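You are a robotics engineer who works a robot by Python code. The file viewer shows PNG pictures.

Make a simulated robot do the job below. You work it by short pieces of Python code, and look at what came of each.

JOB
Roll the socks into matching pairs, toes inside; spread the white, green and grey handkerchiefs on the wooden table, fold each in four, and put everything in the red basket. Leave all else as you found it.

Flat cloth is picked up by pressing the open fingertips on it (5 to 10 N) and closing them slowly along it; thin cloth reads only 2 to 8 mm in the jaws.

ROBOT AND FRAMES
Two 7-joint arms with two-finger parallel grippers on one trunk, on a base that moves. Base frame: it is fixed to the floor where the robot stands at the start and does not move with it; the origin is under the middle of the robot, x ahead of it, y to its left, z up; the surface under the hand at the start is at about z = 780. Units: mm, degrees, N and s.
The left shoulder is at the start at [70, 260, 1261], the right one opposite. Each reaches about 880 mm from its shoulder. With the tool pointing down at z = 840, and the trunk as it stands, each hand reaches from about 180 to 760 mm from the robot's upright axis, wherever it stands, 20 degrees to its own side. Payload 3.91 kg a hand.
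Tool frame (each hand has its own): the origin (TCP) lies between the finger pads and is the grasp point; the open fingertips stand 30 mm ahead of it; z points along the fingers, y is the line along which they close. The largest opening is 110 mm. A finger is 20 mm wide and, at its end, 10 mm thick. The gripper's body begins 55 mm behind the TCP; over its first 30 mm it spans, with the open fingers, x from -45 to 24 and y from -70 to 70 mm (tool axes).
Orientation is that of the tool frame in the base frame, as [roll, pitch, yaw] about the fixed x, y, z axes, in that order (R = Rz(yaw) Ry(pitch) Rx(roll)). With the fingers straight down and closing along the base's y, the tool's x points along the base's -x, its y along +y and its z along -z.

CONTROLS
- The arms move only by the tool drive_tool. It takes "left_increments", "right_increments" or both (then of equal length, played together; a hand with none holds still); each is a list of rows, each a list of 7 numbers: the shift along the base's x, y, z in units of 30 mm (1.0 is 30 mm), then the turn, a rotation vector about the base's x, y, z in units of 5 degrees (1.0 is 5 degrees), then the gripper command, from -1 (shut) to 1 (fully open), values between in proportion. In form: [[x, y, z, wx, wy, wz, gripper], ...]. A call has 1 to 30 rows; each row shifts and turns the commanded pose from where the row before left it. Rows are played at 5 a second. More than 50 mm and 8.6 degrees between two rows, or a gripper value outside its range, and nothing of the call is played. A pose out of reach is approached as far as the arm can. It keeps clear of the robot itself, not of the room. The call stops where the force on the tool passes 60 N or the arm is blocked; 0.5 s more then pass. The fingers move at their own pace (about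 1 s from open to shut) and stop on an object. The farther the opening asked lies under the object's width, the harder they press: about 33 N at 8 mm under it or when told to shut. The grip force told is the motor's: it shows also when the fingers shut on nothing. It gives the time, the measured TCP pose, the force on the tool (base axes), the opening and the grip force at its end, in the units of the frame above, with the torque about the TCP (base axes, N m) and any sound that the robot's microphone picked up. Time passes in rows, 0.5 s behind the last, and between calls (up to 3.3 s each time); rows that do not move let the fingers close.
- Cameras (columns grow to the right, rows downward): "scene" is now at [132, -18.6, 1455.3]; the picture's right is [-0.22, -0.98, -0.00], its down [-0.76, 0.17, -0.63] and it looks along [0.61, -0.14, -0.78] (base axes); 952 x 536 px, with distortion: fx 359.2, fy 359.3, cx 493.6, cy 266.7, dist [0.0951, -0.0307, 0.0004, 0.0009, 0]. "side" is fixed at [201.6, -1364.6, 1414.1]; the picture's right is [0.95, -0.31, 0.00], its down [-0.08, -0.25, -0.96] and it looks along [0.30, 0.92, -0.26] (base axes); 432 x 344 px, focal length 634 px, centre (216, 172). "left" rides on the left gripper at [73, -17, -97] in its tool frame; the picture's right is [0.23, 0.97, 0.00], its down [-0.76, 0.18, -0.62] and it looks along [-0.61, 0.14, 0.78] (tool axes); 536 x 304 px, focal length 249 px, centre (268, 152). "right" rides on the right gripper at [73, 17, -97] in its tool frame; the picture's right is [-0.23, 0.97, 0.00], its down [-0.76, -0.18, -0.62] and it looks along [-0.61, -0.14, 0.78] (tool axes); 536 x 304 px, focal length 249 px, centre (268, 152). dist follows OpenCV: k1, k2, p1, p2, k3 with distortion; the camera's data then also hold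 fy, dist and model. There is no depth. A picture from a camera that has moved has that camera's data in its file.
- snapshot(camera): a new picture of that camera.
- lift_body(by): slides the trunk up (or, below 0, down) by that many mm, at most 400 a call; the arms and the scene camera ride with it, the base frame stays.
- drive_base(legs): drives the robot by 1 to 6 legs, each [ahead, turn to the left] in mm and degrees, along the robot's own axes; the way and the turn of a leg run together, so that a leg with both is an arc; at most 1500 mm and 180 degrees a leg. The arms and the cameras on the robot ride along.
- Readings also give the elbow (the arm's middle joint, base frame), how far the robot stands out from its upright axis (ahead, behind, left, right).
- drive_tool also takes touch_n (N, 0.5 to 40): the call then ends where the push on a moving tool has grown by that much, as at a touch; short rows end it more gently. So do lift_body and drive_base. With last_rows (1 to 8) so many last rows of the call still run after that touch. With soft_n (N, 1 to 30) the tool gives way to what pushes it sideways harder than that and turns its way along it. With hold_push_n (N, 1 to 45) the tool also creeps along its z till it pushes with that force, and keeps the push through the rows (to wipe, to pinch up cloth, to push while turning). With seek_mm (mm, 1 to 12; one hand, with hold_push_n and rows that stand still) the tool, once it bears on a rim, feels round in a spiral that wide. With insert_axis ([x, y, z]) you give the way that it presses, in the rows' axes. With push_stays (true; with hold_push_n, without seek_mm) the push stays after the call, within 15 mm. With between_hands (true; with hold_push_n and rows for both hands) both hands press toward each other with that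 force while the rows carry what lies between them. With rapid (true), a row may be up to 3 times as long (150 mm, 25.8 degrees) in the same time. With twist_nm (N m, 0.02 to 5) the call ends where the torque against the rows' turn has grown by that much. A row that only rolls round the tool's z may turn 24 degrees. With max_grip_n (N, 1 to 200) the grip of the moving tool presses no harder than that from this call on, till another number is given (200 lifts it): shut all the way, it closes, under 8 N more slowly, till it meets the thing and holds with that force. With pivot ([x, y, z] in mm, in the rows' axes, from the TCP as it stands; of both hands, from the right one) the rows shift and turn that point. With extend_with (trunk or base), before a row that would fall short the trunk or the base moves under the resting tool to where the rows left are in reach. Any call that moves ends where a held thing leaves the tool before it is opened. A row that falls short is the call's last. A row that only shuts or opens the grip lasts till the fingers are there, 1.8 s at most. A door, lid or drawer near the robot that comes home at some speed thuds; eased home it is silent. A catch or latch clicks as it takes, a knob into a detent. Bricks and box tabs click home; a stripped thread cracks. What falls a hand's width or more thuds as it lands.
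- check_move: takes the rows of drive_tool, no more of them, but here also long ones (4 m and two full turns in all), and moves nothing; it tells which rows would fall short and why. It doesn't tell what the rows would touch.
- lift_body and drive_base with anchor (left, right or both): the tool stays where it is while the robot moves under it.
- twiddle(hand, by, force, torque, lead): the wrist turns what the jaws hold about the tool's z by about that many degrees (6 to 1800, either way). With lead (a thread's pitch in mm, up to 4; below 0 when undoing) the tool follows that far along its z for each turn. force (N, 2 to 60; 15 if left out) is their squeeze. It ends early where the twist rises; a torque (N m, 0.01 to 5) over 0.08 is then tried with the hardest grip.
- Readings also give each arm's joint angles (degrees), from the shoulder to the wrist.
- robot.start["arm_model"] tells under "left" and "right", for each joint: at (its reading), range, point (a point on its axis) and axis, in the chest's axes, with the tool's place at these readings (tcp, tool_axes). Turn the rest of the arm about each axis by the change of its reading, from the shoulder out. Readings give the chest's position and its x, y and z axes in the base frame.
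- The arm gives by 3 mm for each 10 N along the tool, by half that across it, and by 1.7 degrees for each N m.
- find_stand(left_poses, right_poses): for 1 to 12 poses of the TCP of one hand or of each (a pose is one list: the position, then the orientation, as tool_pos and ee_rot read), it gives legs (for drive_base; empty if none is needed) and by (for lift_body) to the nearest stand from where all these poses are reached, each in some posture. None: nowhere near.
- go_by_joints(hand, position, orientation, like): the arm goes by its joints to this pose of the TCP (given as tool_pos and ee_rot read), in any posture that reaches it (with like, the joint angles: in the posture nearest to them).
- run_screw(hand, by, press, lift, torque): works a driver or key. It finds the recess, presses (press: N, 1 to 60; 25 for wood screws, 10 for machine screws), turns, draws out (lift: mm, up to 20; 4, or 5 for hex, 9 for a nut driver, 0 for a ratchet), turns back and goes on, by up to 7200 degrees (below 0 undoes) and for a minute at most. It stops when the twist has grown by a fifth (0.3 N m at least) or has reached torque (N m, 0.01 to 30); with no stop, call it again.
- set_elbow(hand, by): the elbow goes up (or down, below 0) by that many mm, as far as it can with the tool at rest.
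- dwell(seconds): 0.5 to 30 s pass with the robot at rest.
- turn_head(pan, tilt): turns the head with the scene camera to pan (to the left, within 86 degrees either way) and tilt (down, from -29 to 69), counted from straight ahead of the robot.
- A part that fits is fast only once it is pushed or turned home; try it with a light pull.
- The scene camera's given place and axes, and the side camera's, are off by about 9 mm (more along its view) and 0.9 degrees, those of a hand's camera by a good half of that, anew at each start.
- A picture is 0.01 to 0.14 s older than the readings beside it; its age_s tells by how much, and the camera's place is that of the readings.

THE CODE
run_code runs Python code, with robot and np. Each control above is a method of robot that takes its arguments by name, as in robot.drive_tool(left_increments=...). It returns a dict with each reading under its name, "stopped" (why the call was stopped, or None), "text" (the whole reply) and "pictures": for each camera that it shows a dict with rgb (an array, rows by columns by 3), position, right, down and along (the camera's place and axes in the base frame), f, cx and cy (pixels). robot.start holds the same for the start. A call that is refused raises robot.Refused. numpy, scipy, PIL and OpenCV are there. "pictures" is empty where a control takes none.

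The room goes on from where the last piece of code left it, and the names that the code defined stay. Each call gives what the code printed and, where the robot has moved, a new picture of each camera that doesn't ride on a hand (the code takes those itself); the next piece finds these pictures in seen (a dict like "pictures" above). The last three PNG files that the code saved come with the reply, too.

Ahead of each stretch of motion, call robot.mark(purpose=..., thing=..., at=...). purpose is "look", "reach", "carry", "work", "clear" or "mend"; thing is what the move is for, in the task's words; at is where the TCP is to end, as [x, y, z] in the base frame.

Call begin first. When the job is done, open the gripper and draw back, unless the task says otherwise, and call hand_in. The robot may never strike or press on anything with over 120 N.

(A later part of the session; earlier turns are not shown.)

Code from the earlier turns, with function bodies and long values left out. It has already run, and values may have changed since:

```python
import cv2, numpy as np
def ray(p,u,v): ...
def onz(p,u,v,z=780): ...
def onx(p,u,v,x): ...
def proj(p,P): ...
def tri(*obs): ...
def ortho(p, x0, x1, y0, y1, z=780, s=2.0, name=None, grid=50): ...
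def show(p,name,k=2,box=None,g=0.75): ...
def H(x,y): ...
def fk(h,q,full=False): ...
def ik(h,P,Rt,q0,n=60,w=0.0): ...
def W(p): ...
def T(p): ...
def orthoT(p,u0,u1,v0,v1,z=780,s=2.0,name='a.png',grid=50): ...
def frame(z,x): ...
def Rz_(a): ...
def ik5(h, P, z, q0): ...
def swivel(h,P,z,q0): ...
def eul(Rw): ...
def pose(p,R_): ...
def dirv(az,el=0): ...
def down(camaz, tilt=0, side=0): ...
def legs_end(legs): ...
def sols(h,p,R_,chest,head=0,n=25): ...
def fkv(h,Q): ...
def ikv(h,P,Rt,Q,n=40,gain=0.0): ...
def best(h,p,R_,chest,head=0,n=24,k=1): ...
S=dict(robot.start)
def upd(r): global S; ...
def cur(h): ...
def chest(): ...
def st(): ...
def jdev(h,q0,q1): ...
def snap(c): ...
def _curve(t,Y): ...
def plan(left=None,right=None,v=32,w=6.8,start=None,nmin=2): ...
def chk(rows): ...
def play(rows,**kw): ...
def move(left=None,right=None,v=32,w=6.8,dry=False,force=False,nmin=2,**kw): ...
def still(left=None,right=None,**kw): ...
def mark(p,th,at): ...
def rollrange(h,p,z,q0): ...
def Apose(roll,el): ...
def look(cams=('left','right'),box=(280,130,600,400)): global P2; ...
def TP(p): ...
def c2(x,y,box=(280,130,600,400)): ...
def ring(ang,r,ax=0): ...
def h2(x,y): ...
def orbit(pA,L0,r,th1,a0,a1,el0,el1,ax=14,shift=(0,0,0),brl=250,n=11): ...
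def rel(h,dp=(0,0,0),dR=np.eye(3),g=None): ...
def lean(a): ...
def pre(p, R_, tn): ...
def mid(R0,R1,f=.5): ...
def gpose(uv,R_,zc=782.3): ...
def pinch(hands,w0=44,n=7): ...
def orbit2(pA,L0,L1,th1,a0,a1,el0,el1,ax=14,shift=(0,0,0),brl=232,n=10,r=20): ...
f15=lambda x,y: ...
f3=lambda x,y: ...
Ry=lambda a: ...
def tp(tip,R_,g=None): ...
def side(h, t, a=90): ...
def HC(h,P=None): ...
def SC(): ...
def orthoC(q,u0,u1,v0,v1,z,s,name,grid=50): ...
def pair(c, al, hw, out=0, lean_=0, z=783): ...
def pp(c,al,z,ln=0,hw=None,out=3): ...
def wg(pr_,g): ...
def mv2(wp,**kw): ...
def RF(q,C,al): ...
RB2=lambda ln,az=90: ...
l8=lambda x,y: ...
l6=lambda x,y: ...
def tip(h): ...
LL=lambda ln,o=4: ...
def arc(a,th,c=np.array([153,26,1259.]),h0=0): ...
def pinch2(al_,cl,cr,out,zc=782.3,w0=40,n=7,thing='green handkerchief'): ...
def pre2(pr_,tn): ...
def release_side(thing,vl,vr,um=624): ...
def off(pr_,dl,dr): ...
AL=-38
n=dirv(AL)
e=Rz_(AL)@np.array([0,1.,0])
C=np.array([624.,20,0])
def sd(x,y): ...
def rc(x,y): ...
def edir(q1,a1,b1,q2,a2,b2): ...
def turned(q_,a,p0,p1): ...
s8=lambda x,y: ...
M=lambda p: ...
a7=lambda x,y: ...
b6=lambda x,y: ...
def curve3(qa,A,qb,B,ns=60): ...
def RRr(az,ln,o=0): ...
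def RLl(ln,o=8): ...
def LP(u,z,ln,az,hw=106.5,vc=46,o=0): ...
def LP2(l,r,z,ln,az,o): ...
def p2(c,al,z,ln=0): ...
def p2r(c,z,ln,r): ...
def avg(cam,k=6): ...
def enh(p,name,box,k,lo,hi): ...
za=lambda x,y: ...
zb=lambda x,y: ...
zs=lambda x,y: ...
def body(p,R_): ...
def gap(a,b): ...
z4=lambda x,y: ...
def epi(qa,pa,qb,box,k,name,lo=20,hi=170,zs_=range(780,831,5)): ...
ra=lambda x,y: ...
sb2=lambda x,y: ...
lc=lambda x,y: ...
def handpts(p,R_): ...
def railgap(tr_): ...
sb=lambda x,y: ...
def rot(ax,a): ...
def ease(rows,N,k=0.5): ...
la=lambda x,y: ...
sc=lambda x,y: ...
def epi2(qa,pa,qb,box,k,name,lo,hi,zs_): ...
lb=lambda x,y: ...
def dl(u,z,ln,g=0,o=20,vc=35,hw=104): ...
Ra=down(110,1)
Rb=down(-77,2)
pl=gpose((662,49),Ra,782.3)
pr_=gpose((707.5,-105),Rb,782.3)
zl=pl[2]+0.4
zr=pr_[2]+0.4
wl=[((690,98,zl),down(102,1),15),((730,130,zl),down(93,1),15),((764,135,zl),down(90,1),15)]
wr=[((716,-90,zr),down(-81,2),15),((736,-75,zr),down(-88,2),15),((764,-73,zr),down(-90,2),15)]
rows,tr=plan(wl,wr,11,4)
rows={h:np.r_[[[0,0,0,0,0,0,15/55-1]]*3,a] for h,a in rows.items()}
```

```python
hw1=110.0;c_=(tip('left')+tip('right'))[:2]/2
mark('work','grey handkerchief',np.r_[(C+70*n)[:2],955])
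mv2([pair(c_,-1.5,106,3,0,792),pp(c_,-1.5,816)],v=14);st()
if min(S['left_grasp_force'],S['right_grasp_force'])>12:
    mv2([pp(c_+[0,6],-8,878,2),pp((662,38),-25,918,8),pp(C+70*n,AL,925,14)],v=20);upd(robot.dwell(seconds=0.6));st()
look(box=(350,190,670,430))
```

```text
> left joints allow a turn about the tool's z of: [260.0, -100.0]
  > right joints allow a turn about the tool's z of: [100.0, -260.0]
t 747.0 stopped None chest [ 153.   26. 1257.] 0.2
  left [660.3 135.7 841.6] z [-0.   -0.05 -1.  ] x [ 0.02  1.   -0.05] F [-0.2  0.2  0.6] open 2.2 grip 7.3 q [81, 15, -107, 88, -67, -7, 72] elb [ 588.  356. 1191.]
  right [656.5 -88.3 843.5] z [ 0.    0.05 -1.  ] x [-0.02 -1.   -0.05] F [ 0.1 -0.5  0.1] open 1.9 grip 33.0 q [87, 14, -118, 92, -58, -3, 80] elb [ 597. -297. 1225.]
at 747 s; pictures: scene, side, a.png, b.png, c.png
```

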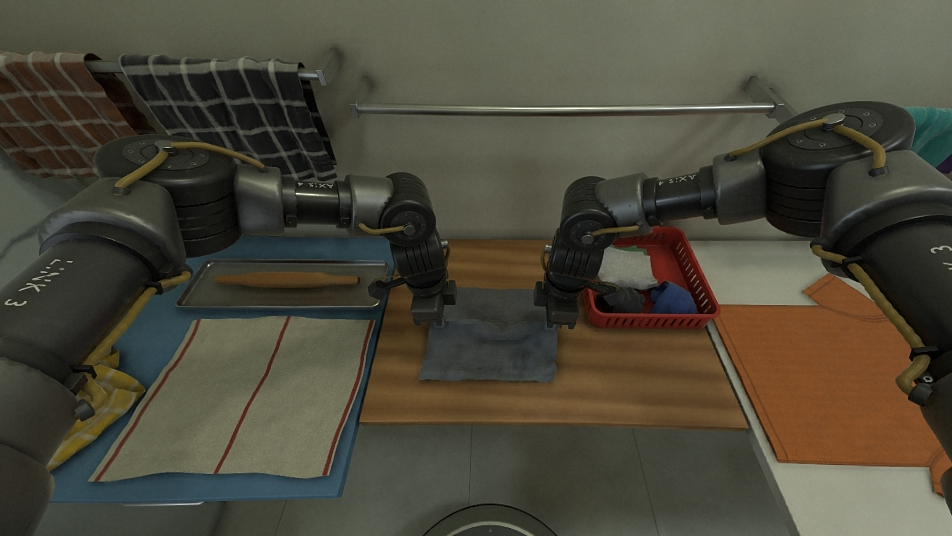

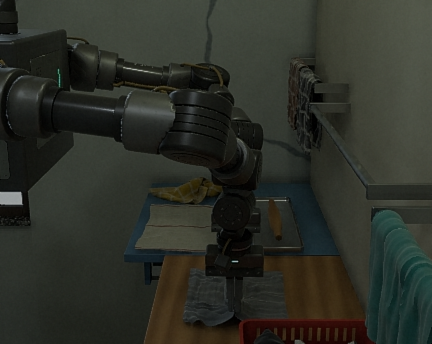

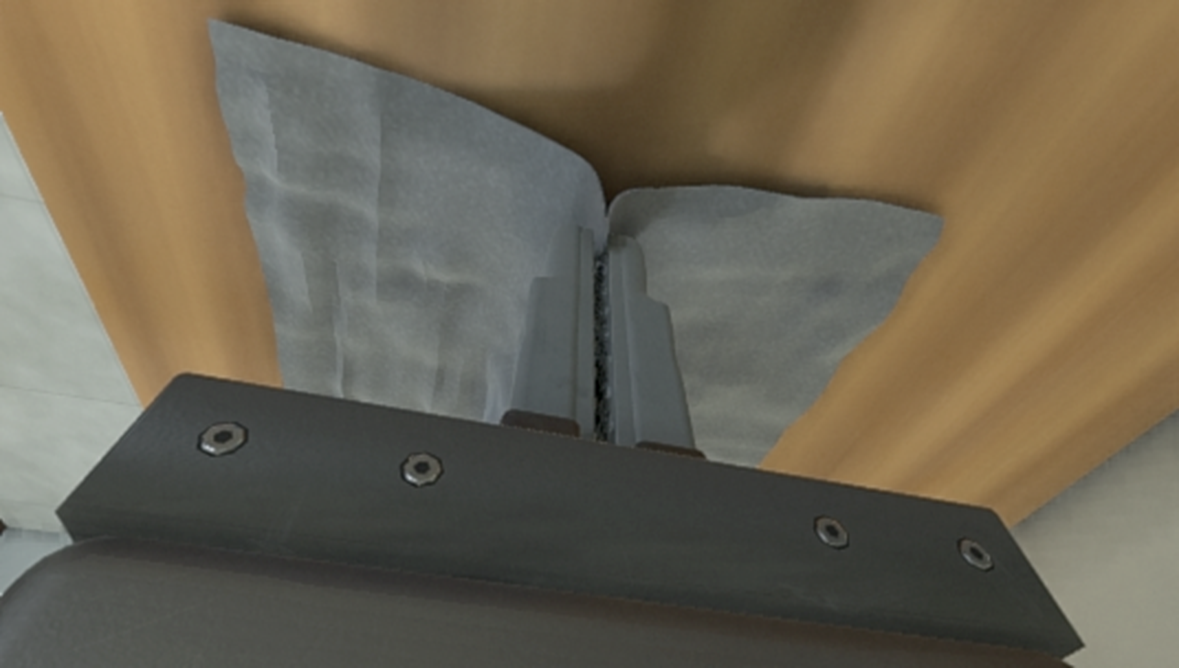

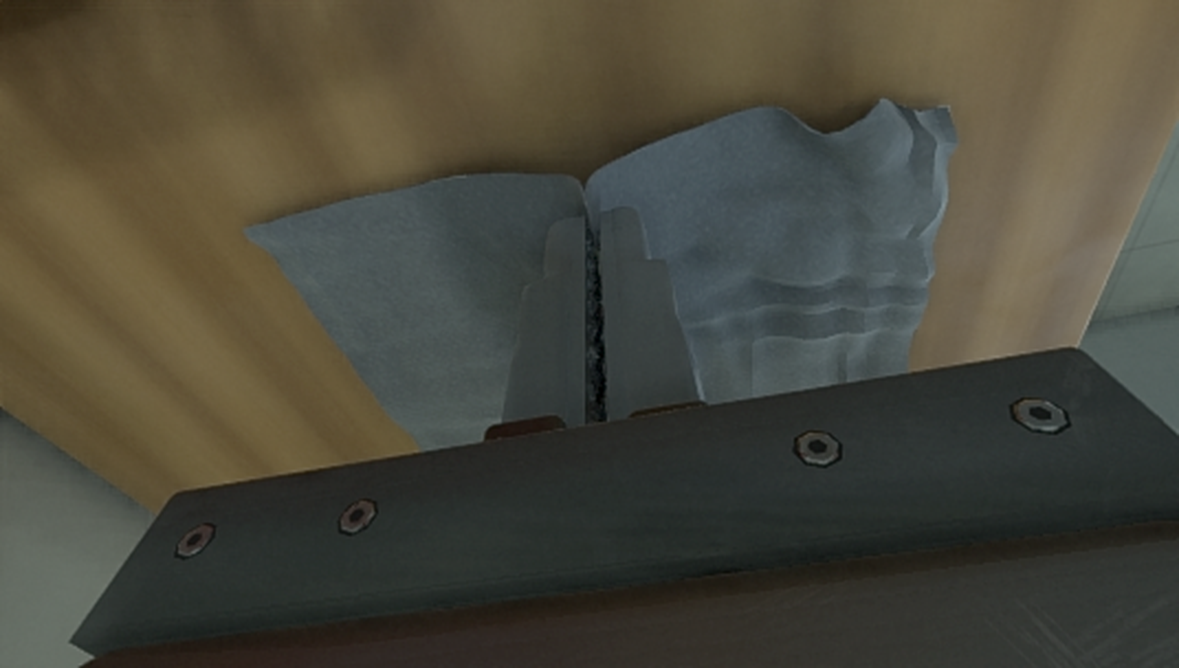

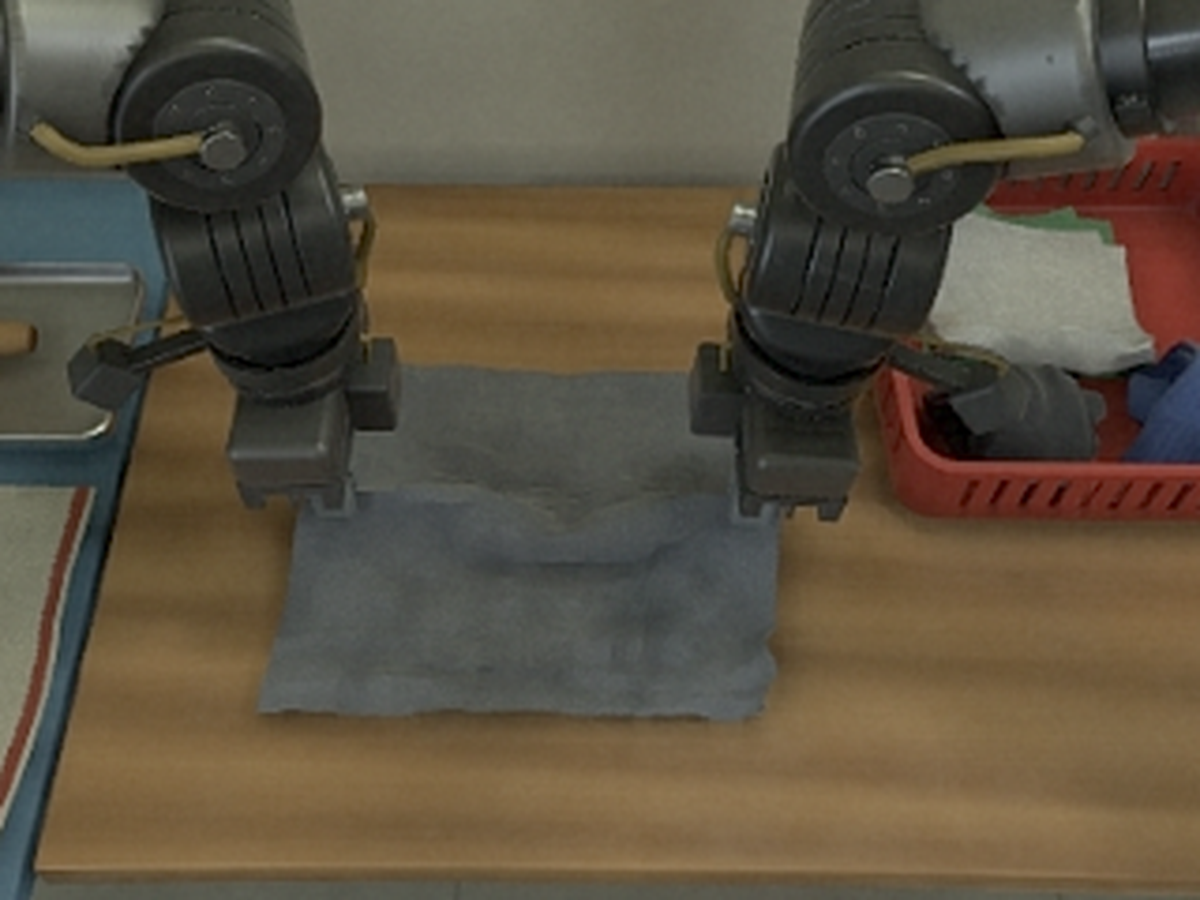

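```python
hw1=113.0
mv2([pp(c_+[0,6],-8,878,2),pp((662,38),-25,918,8),pp(C+70*n,AL,925,14)],v=19);upd(robot.dwell(seconds=0.6));st()
look(box=(350,190,670,430))
```

```text
> left joints allow a turn about the tool's z of: [220.0, -150.0]
  > right joints allow a turn about the tool's z of: [20.0, -320.0]
t 750.2 stopped None chest [ 153.   26. 1257.] 0.2
  left [744.2  71.5 954.1] z [ 0.16 -0.18 -0.97] x [ 0.62  0.78 -0.05] F [-0.3  0.3  0.6] open 2.2 grip 7.3 q [93, 10, -106, 82, -62, 0, 34] elb [ 599.  323. 1271.]
  right [ 602.7 -109.2  953.9] z [ 0.22 -0.11 -0.97] x [-0.6  -0.8  -0.05] F [-0.2 -0.2  0. ] open 1.9 grip 32.4 q [104, 11, -120, 122, -70, -12, 146] elb [ 594. -276. 1331.]
at 750 s; pictures: scene, side, a.png, b.png, c.png
```

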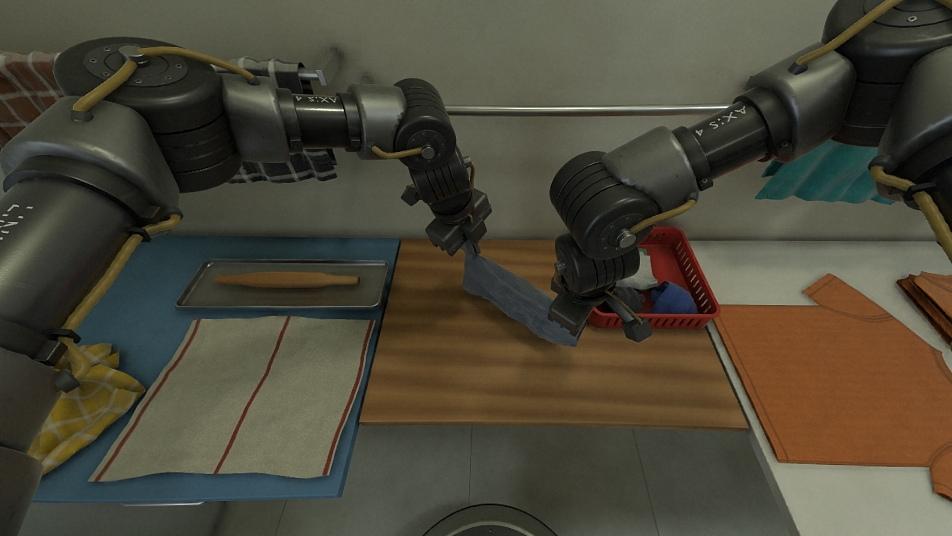

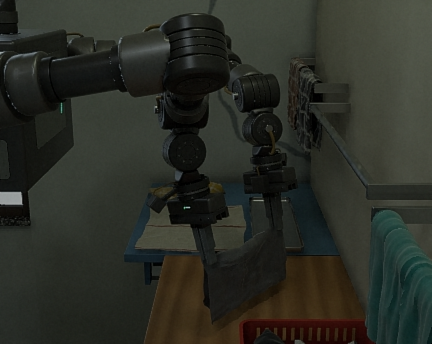

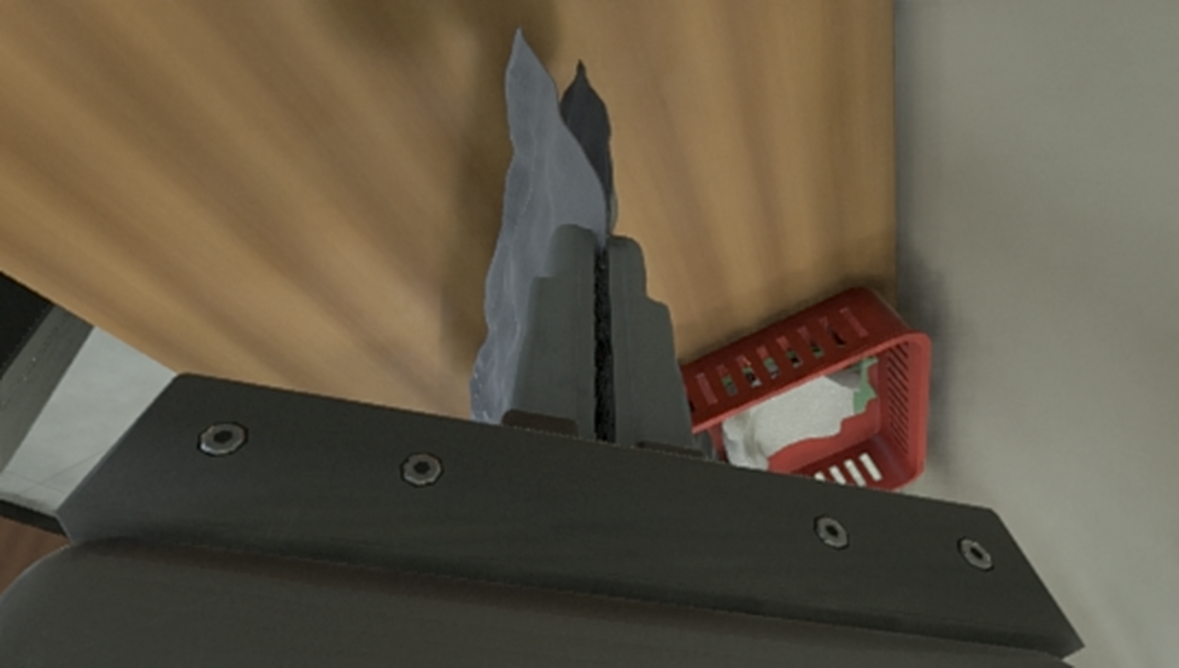

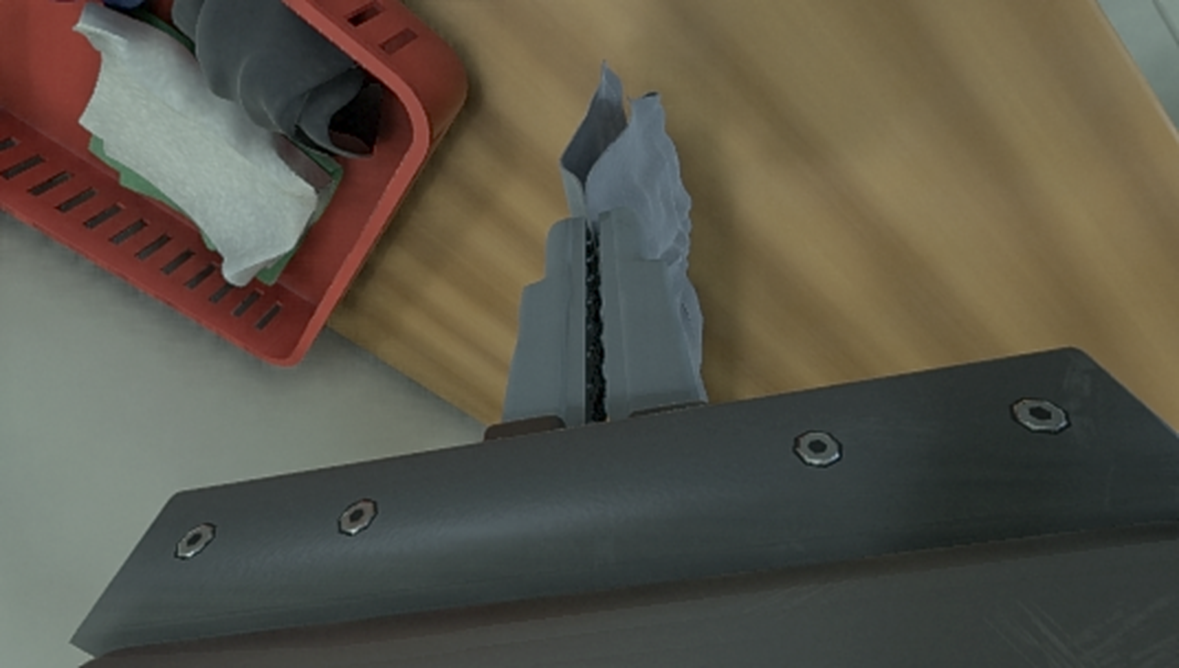

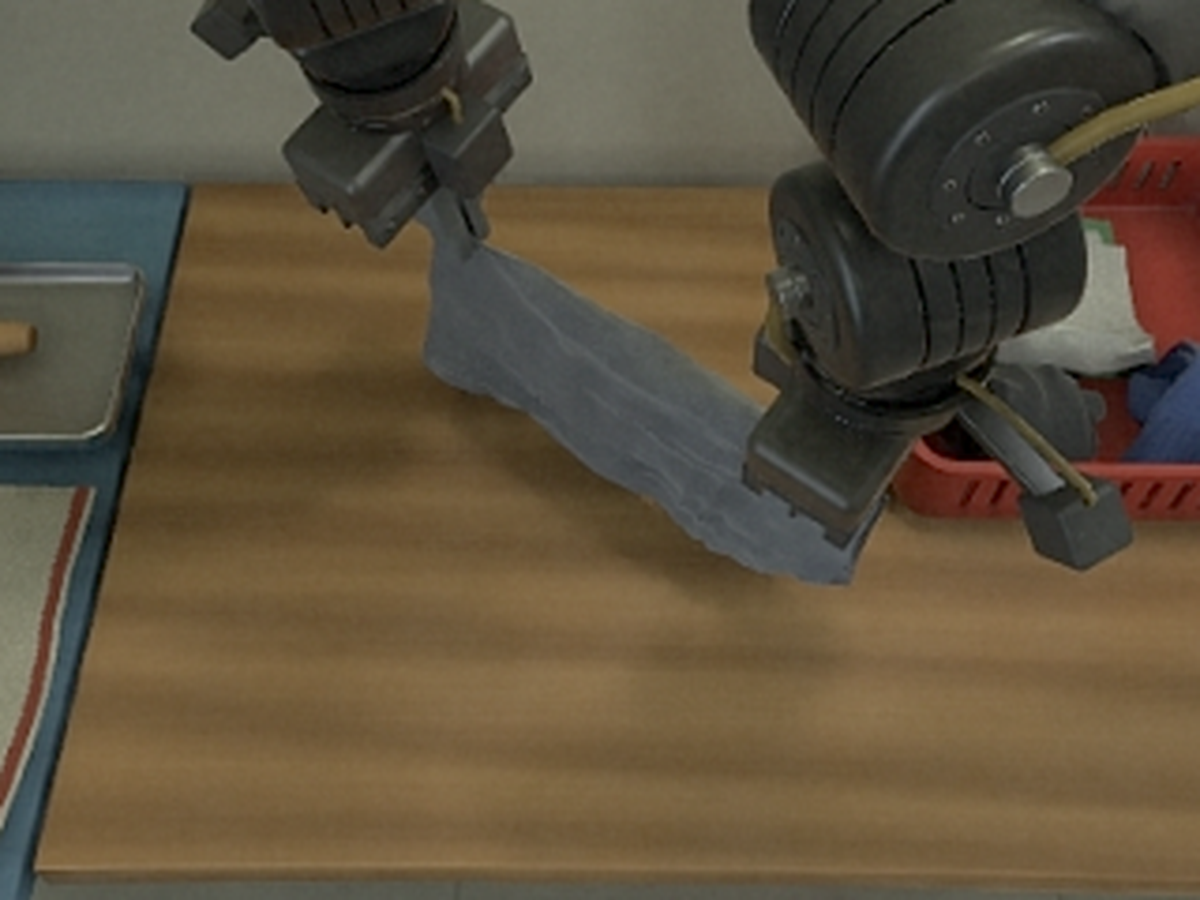

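```python
mark('work','grey handkerchief',np.r_[(C-52*n)[:2],823])
mv2([pp(C+66*n,AL,903,14),pp(C+51*n,AL,891,13),pp(C+20*n,AL,870,11),pp(C+2*n,AL,853,10)],v=13);st();look(box=(350,190,670,430))
```

```text
> left joints allow a turn about the tool's z of: [220.0, -140.0]
  > right joints allow a turn about the tool's z of: [20.0, -330.0]
t 752.5 stopped None chest [ 153.   26. 1257.] 0.2
  left [692.2 112.1 882.9] z [ 0.1  -0.15 -0.98] x [ 0.63  0.78 -0.05] F [-0.5  0.3  0.6] open 2.2 grip 7.1 q [86, 15, -109, 91, -60, -7, 36] elb [ 592.  360. 1225.]
  right [551.1 -67.8 882.4] z [ 0.17 -0.07 -0.98] x [-0.61 -0.79 -0.05] F [ 0.3 -0.4 -0.2] open 1.9 grip 33.5 q [93, 3, -121, 120, -69, -20, 153] elb [ 603. -228. 1260.]
at 753 s; pictures: scene, side, a.png, b.png, c.png
```

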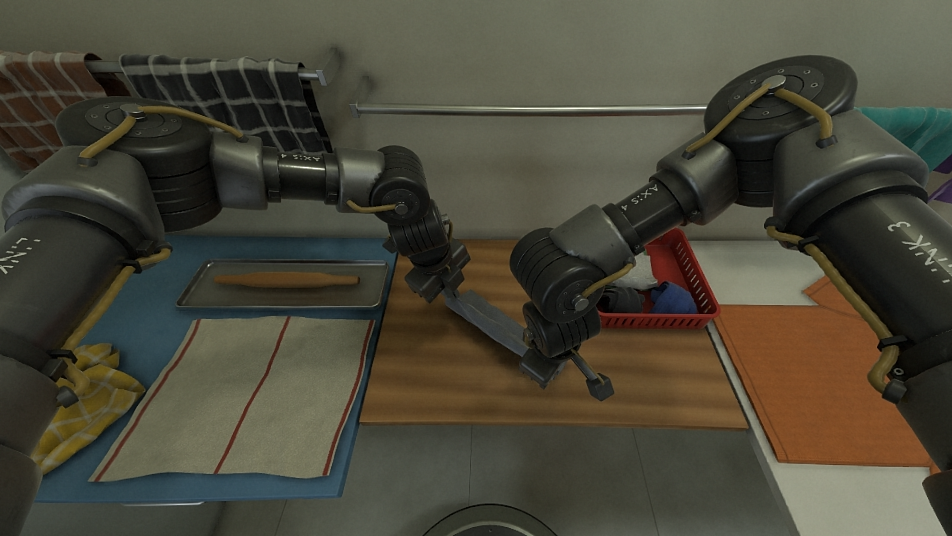

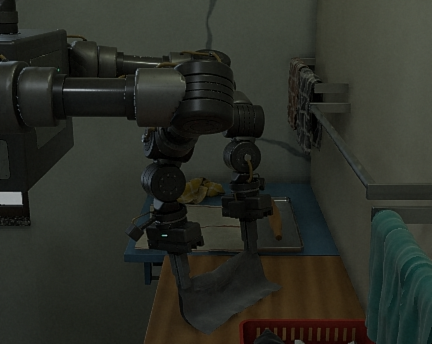

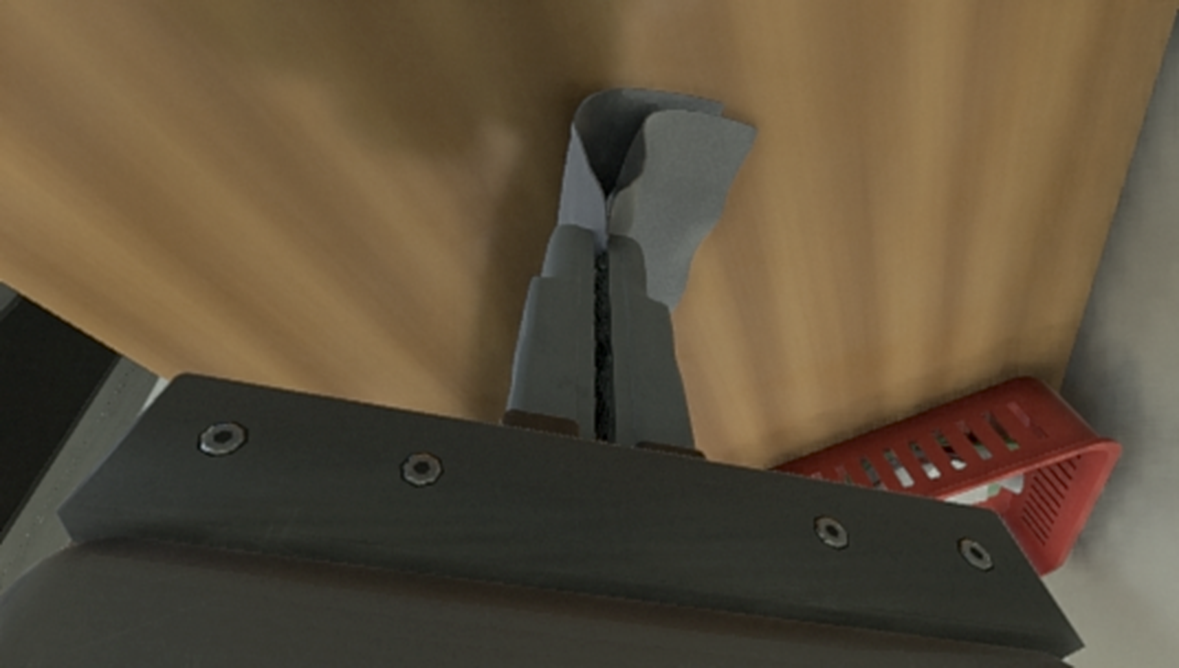

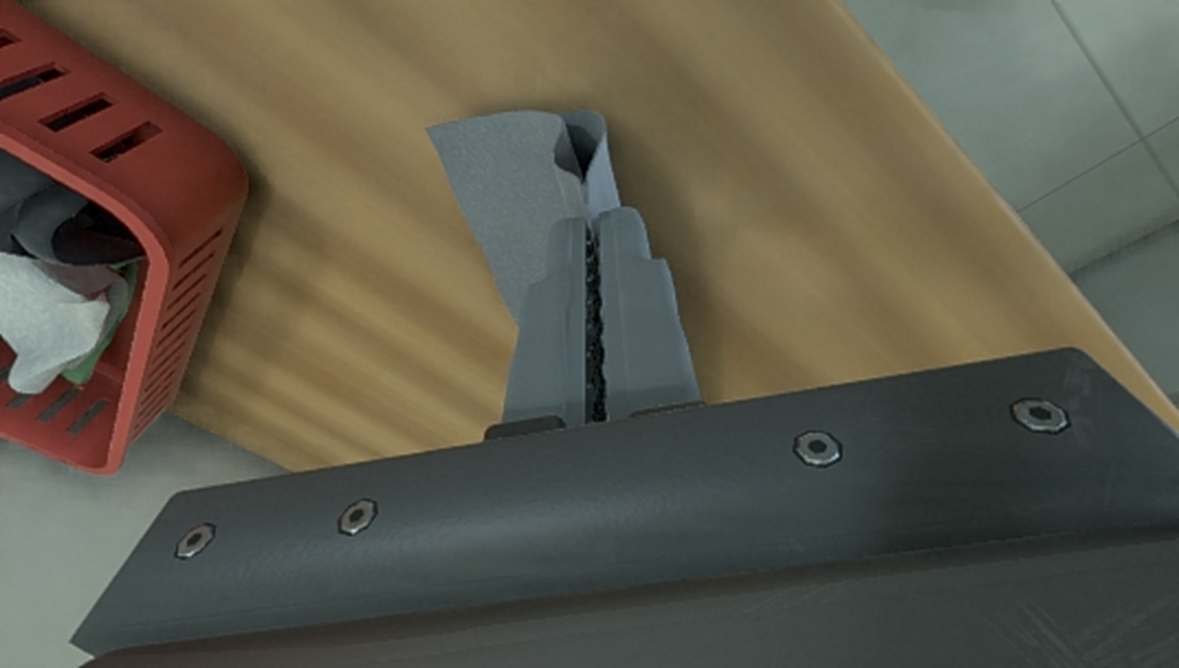

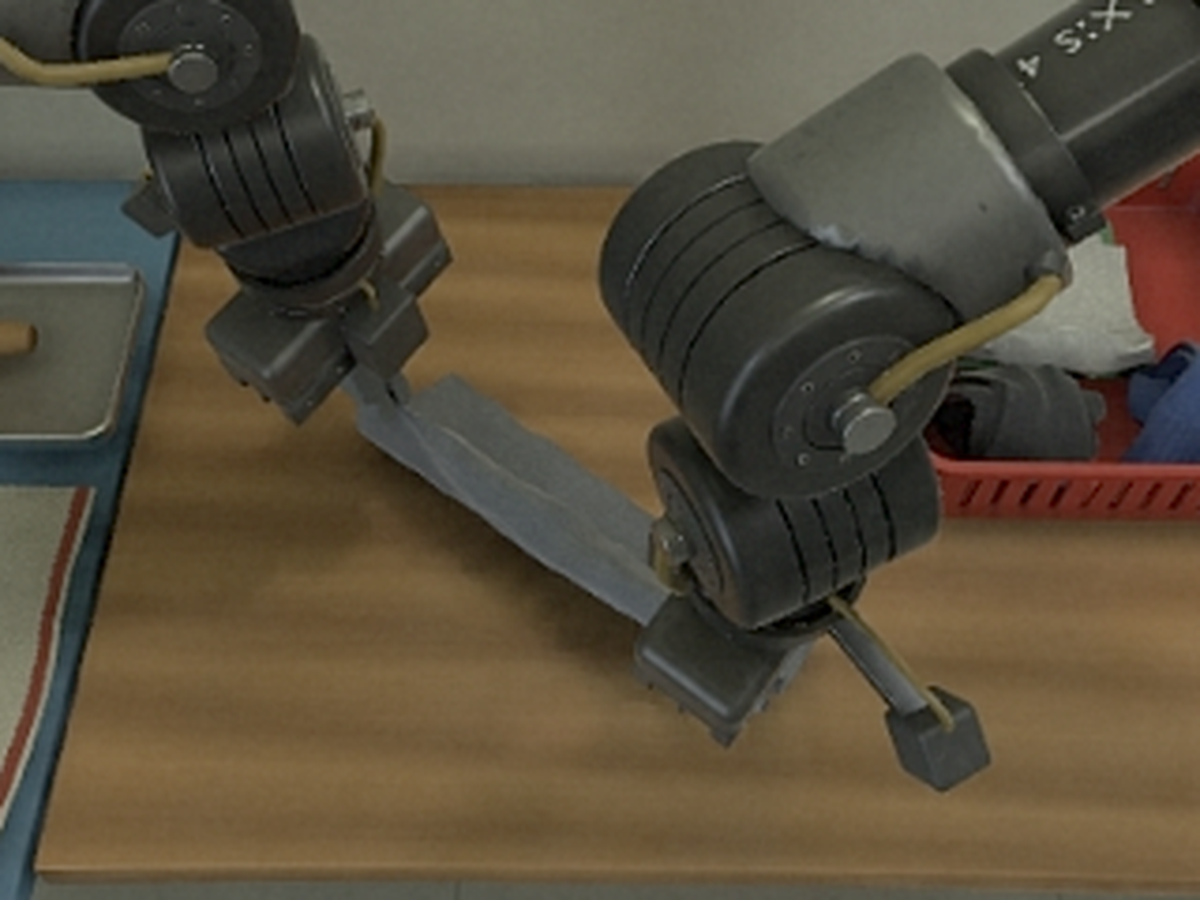

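```python
mv2([pp(C-23*n,AL,826,9),pp(C-52*n,AL,793,7)],v=15)
mark('clear','grey handkerchief',np.r_[(C-82*n)[:2],838])
mv2([wg(pp(C-56*n,AL,792,7),12),wg(pp(C-65*n,AL,793,6),28),wg(pp(C-82*n,AL,808,3),34)],v=8);st()
mark('reach','grey handkerchief',np.r_[C[:2],888])
mv2([wg(pp(C-70*n,AL+8,845,1,110,4),40),wg(pp(C-30*n,AL+48,865,0,85,9),50),wg(pp(C,AL+90,858,0,56,12),56)],v=26,w=7.5);st()
P2={c:avg(c,4) for c in('left','right','scene','side')}
orthoC(RF(HC('left'),C,AL),-100,100,-160,160,786,3.6,'a.png',20);orthoC(RF(HC('right'),C,AL),-100,100,-160,160,786,3.6,'b.png',20);show(P2['scene'],'c.png',3.75,(350,190,670,430))
```

```text
> left joints allow a turn about the tool's z of: [220.0, -140.0]
  > right joints allow a turn about the tool's z of: [20.0, -330.0]
  > left joints allow a turn about the tool's z of: [220.0, -140.0]
  > right joints allow a turn about the tool's z of: [10.0, -330.0]
t 755.6 stopped None chest [ 153.   26. 1258.] 0.2
  left [628.7 161.7 838.9] z [ 0.01 -0.07 -1.  ] x [ 0.62  0.78 -0.05] F [-0.1  0.4  0.5] open 34.4 grip 0.1 q [83, 20, -112, 99, -62, -10, 40] elb [ 583.  388. 1202.]
  right [487.4 -18.6 837.5] z [ 0.07  0.01 -1.  ] x [-0.62 -0.79 -0.05] F [-0.2 -0.2 -0.1] open 34.1 grip 0.0 q [84, -2, -121, 118, -66, -23, 157] elb [ 597. -191. 1204.]
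  > left joints allow a turn about the tool's z of: [340.0, -20.0]
  > right joints allow a turn about the tool's z of: [160.0, -210.0]
t 759.0 stopped None chest [ 153.   26. 1258.] 0.2
  left [575.3  57.8 886.5] z [ 0.17 -0.12 -0.98] x [-0.77  0.6  -0.21] F [-0.6  0.1  0.4] open 56.4 grip 0.0 q [84, 7, -107, 112, -71, -23, 155] elb [ 597.  307. 1209.]
  right [673.4 -18.3 887.5] z [-0.17  0.13 -0.98] x [ 0.77 -0.6  -0.21] F [-0.4 -0.1  0. ] open 54.2 grip 0.1 q [95, 3, -126, 81, -49, 21, 30] elb [ 603. -225. 1275.]
at 759 s; pictures: scene, side, a.png, b.png, c.png
```

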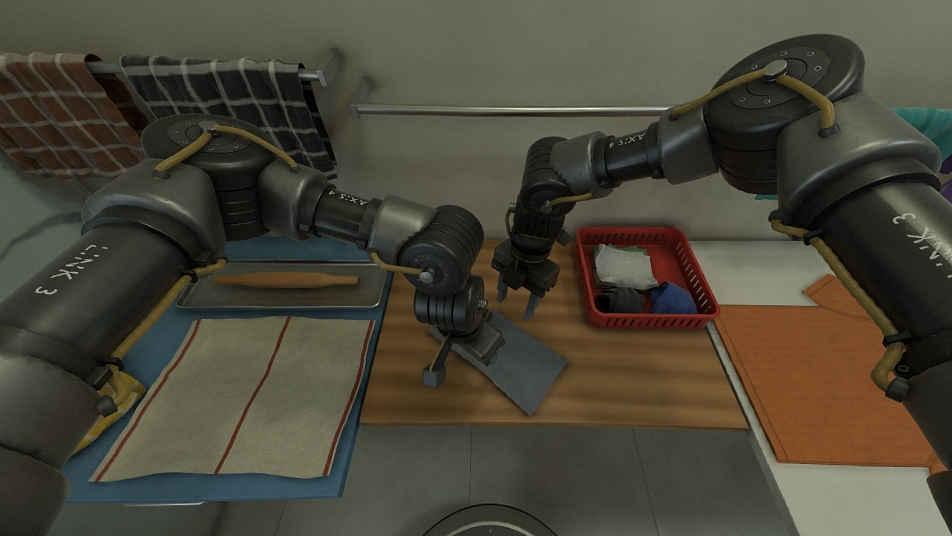

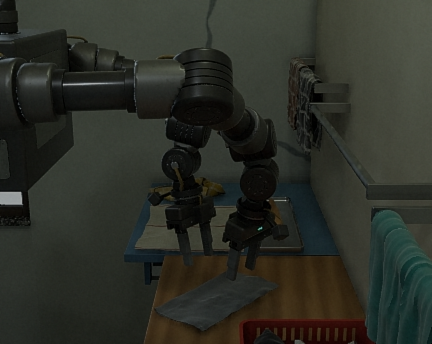

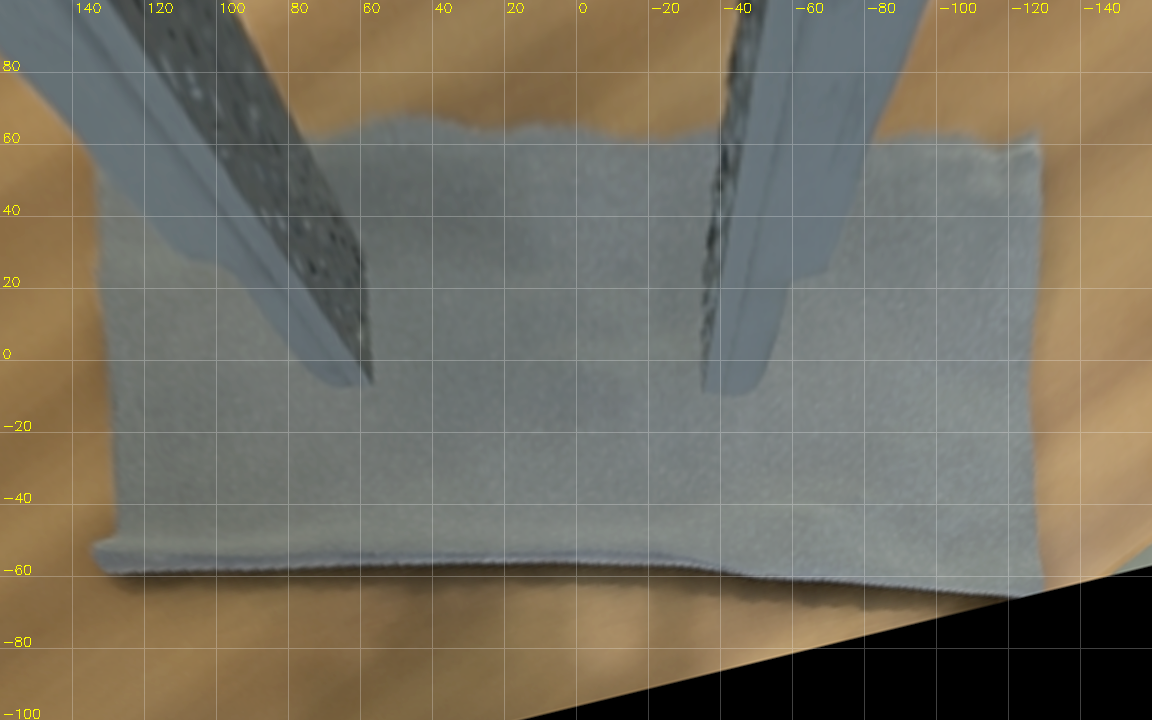

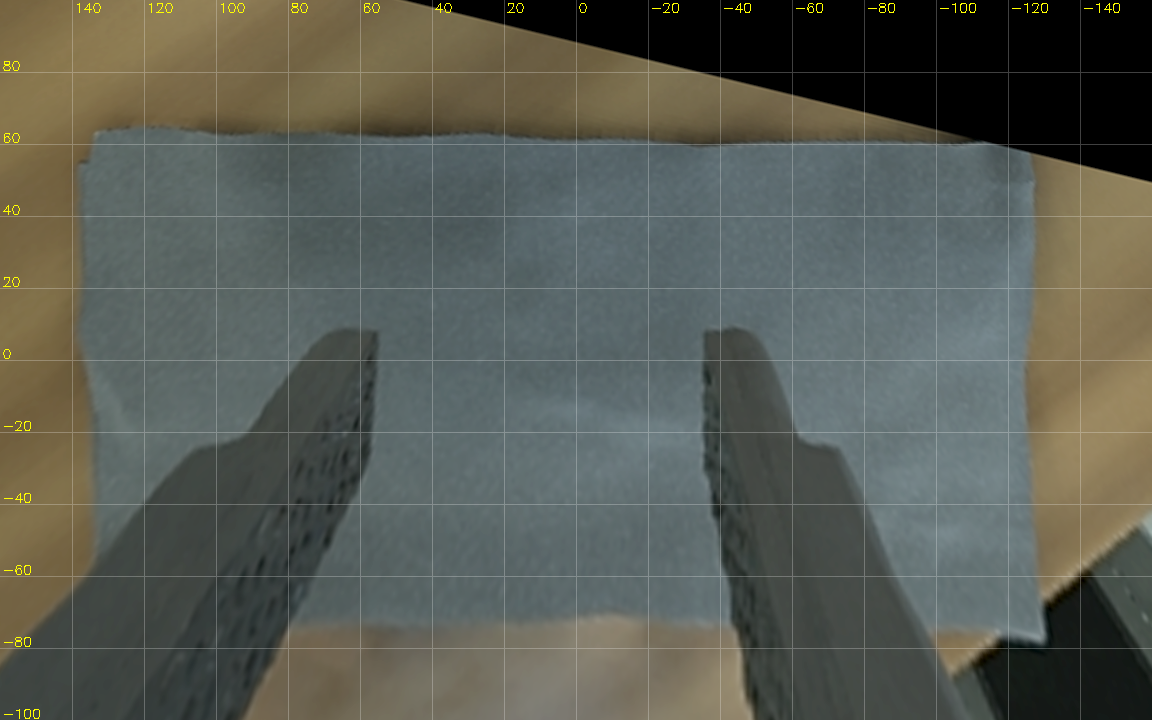

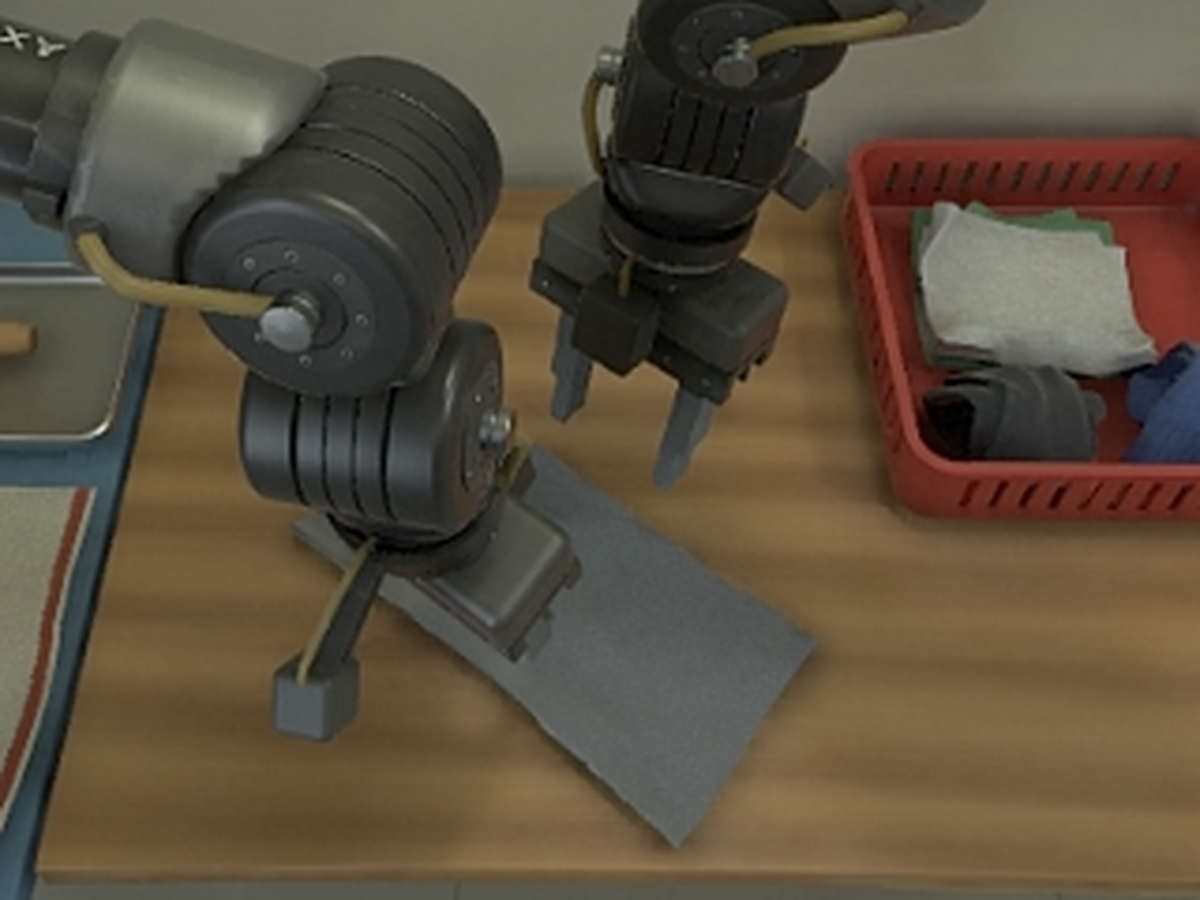

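```python
cl=(C-42*n+6.5*e)[:2];cr=(C+35*n+6*e)[:2]
pinch2(AL+90,cl,cr,13,785,55,9,thing='grey handkerchief');look(box=(350,190,670,430))
```

```text
> left joints allow a turn about the tool's z of: [330.0, -30.0]
  > right joints allow a turn about the tool's z of: [170.0, -210.0]
  > left joints allow a turn about the tool's z of: [330.0, -40.0]
  > right joints allow a turn about the tool's z of: [170.0, -210.0]
t 764.0 stopped None chest [ 151.   26. 1257.] 0.2
  left [590.1  53.4 813. ] z [ 0.18 -0.14 -0.97] x [-0.77  0.6  -0.23] F [-1.  -0.9  9.9] open 7.1 grip 29.3 q [75, 8, -110, 101, -63, -29, 141] elb [ 584.  310. 1150.]
  right [659.2   0.9 812.9] z [-0.17  0.14 -0.98] x [ 0.77 -0.6  -0.22] F [ 0.1 -0.6  8.1] open 8.1 grip 27.0 q [85, -1, -127, 73, -48, 17, 26] elb [ 599. -202. 1208.]
at 764 s; pictures: scene, side, a.png, b.png, c.png
```

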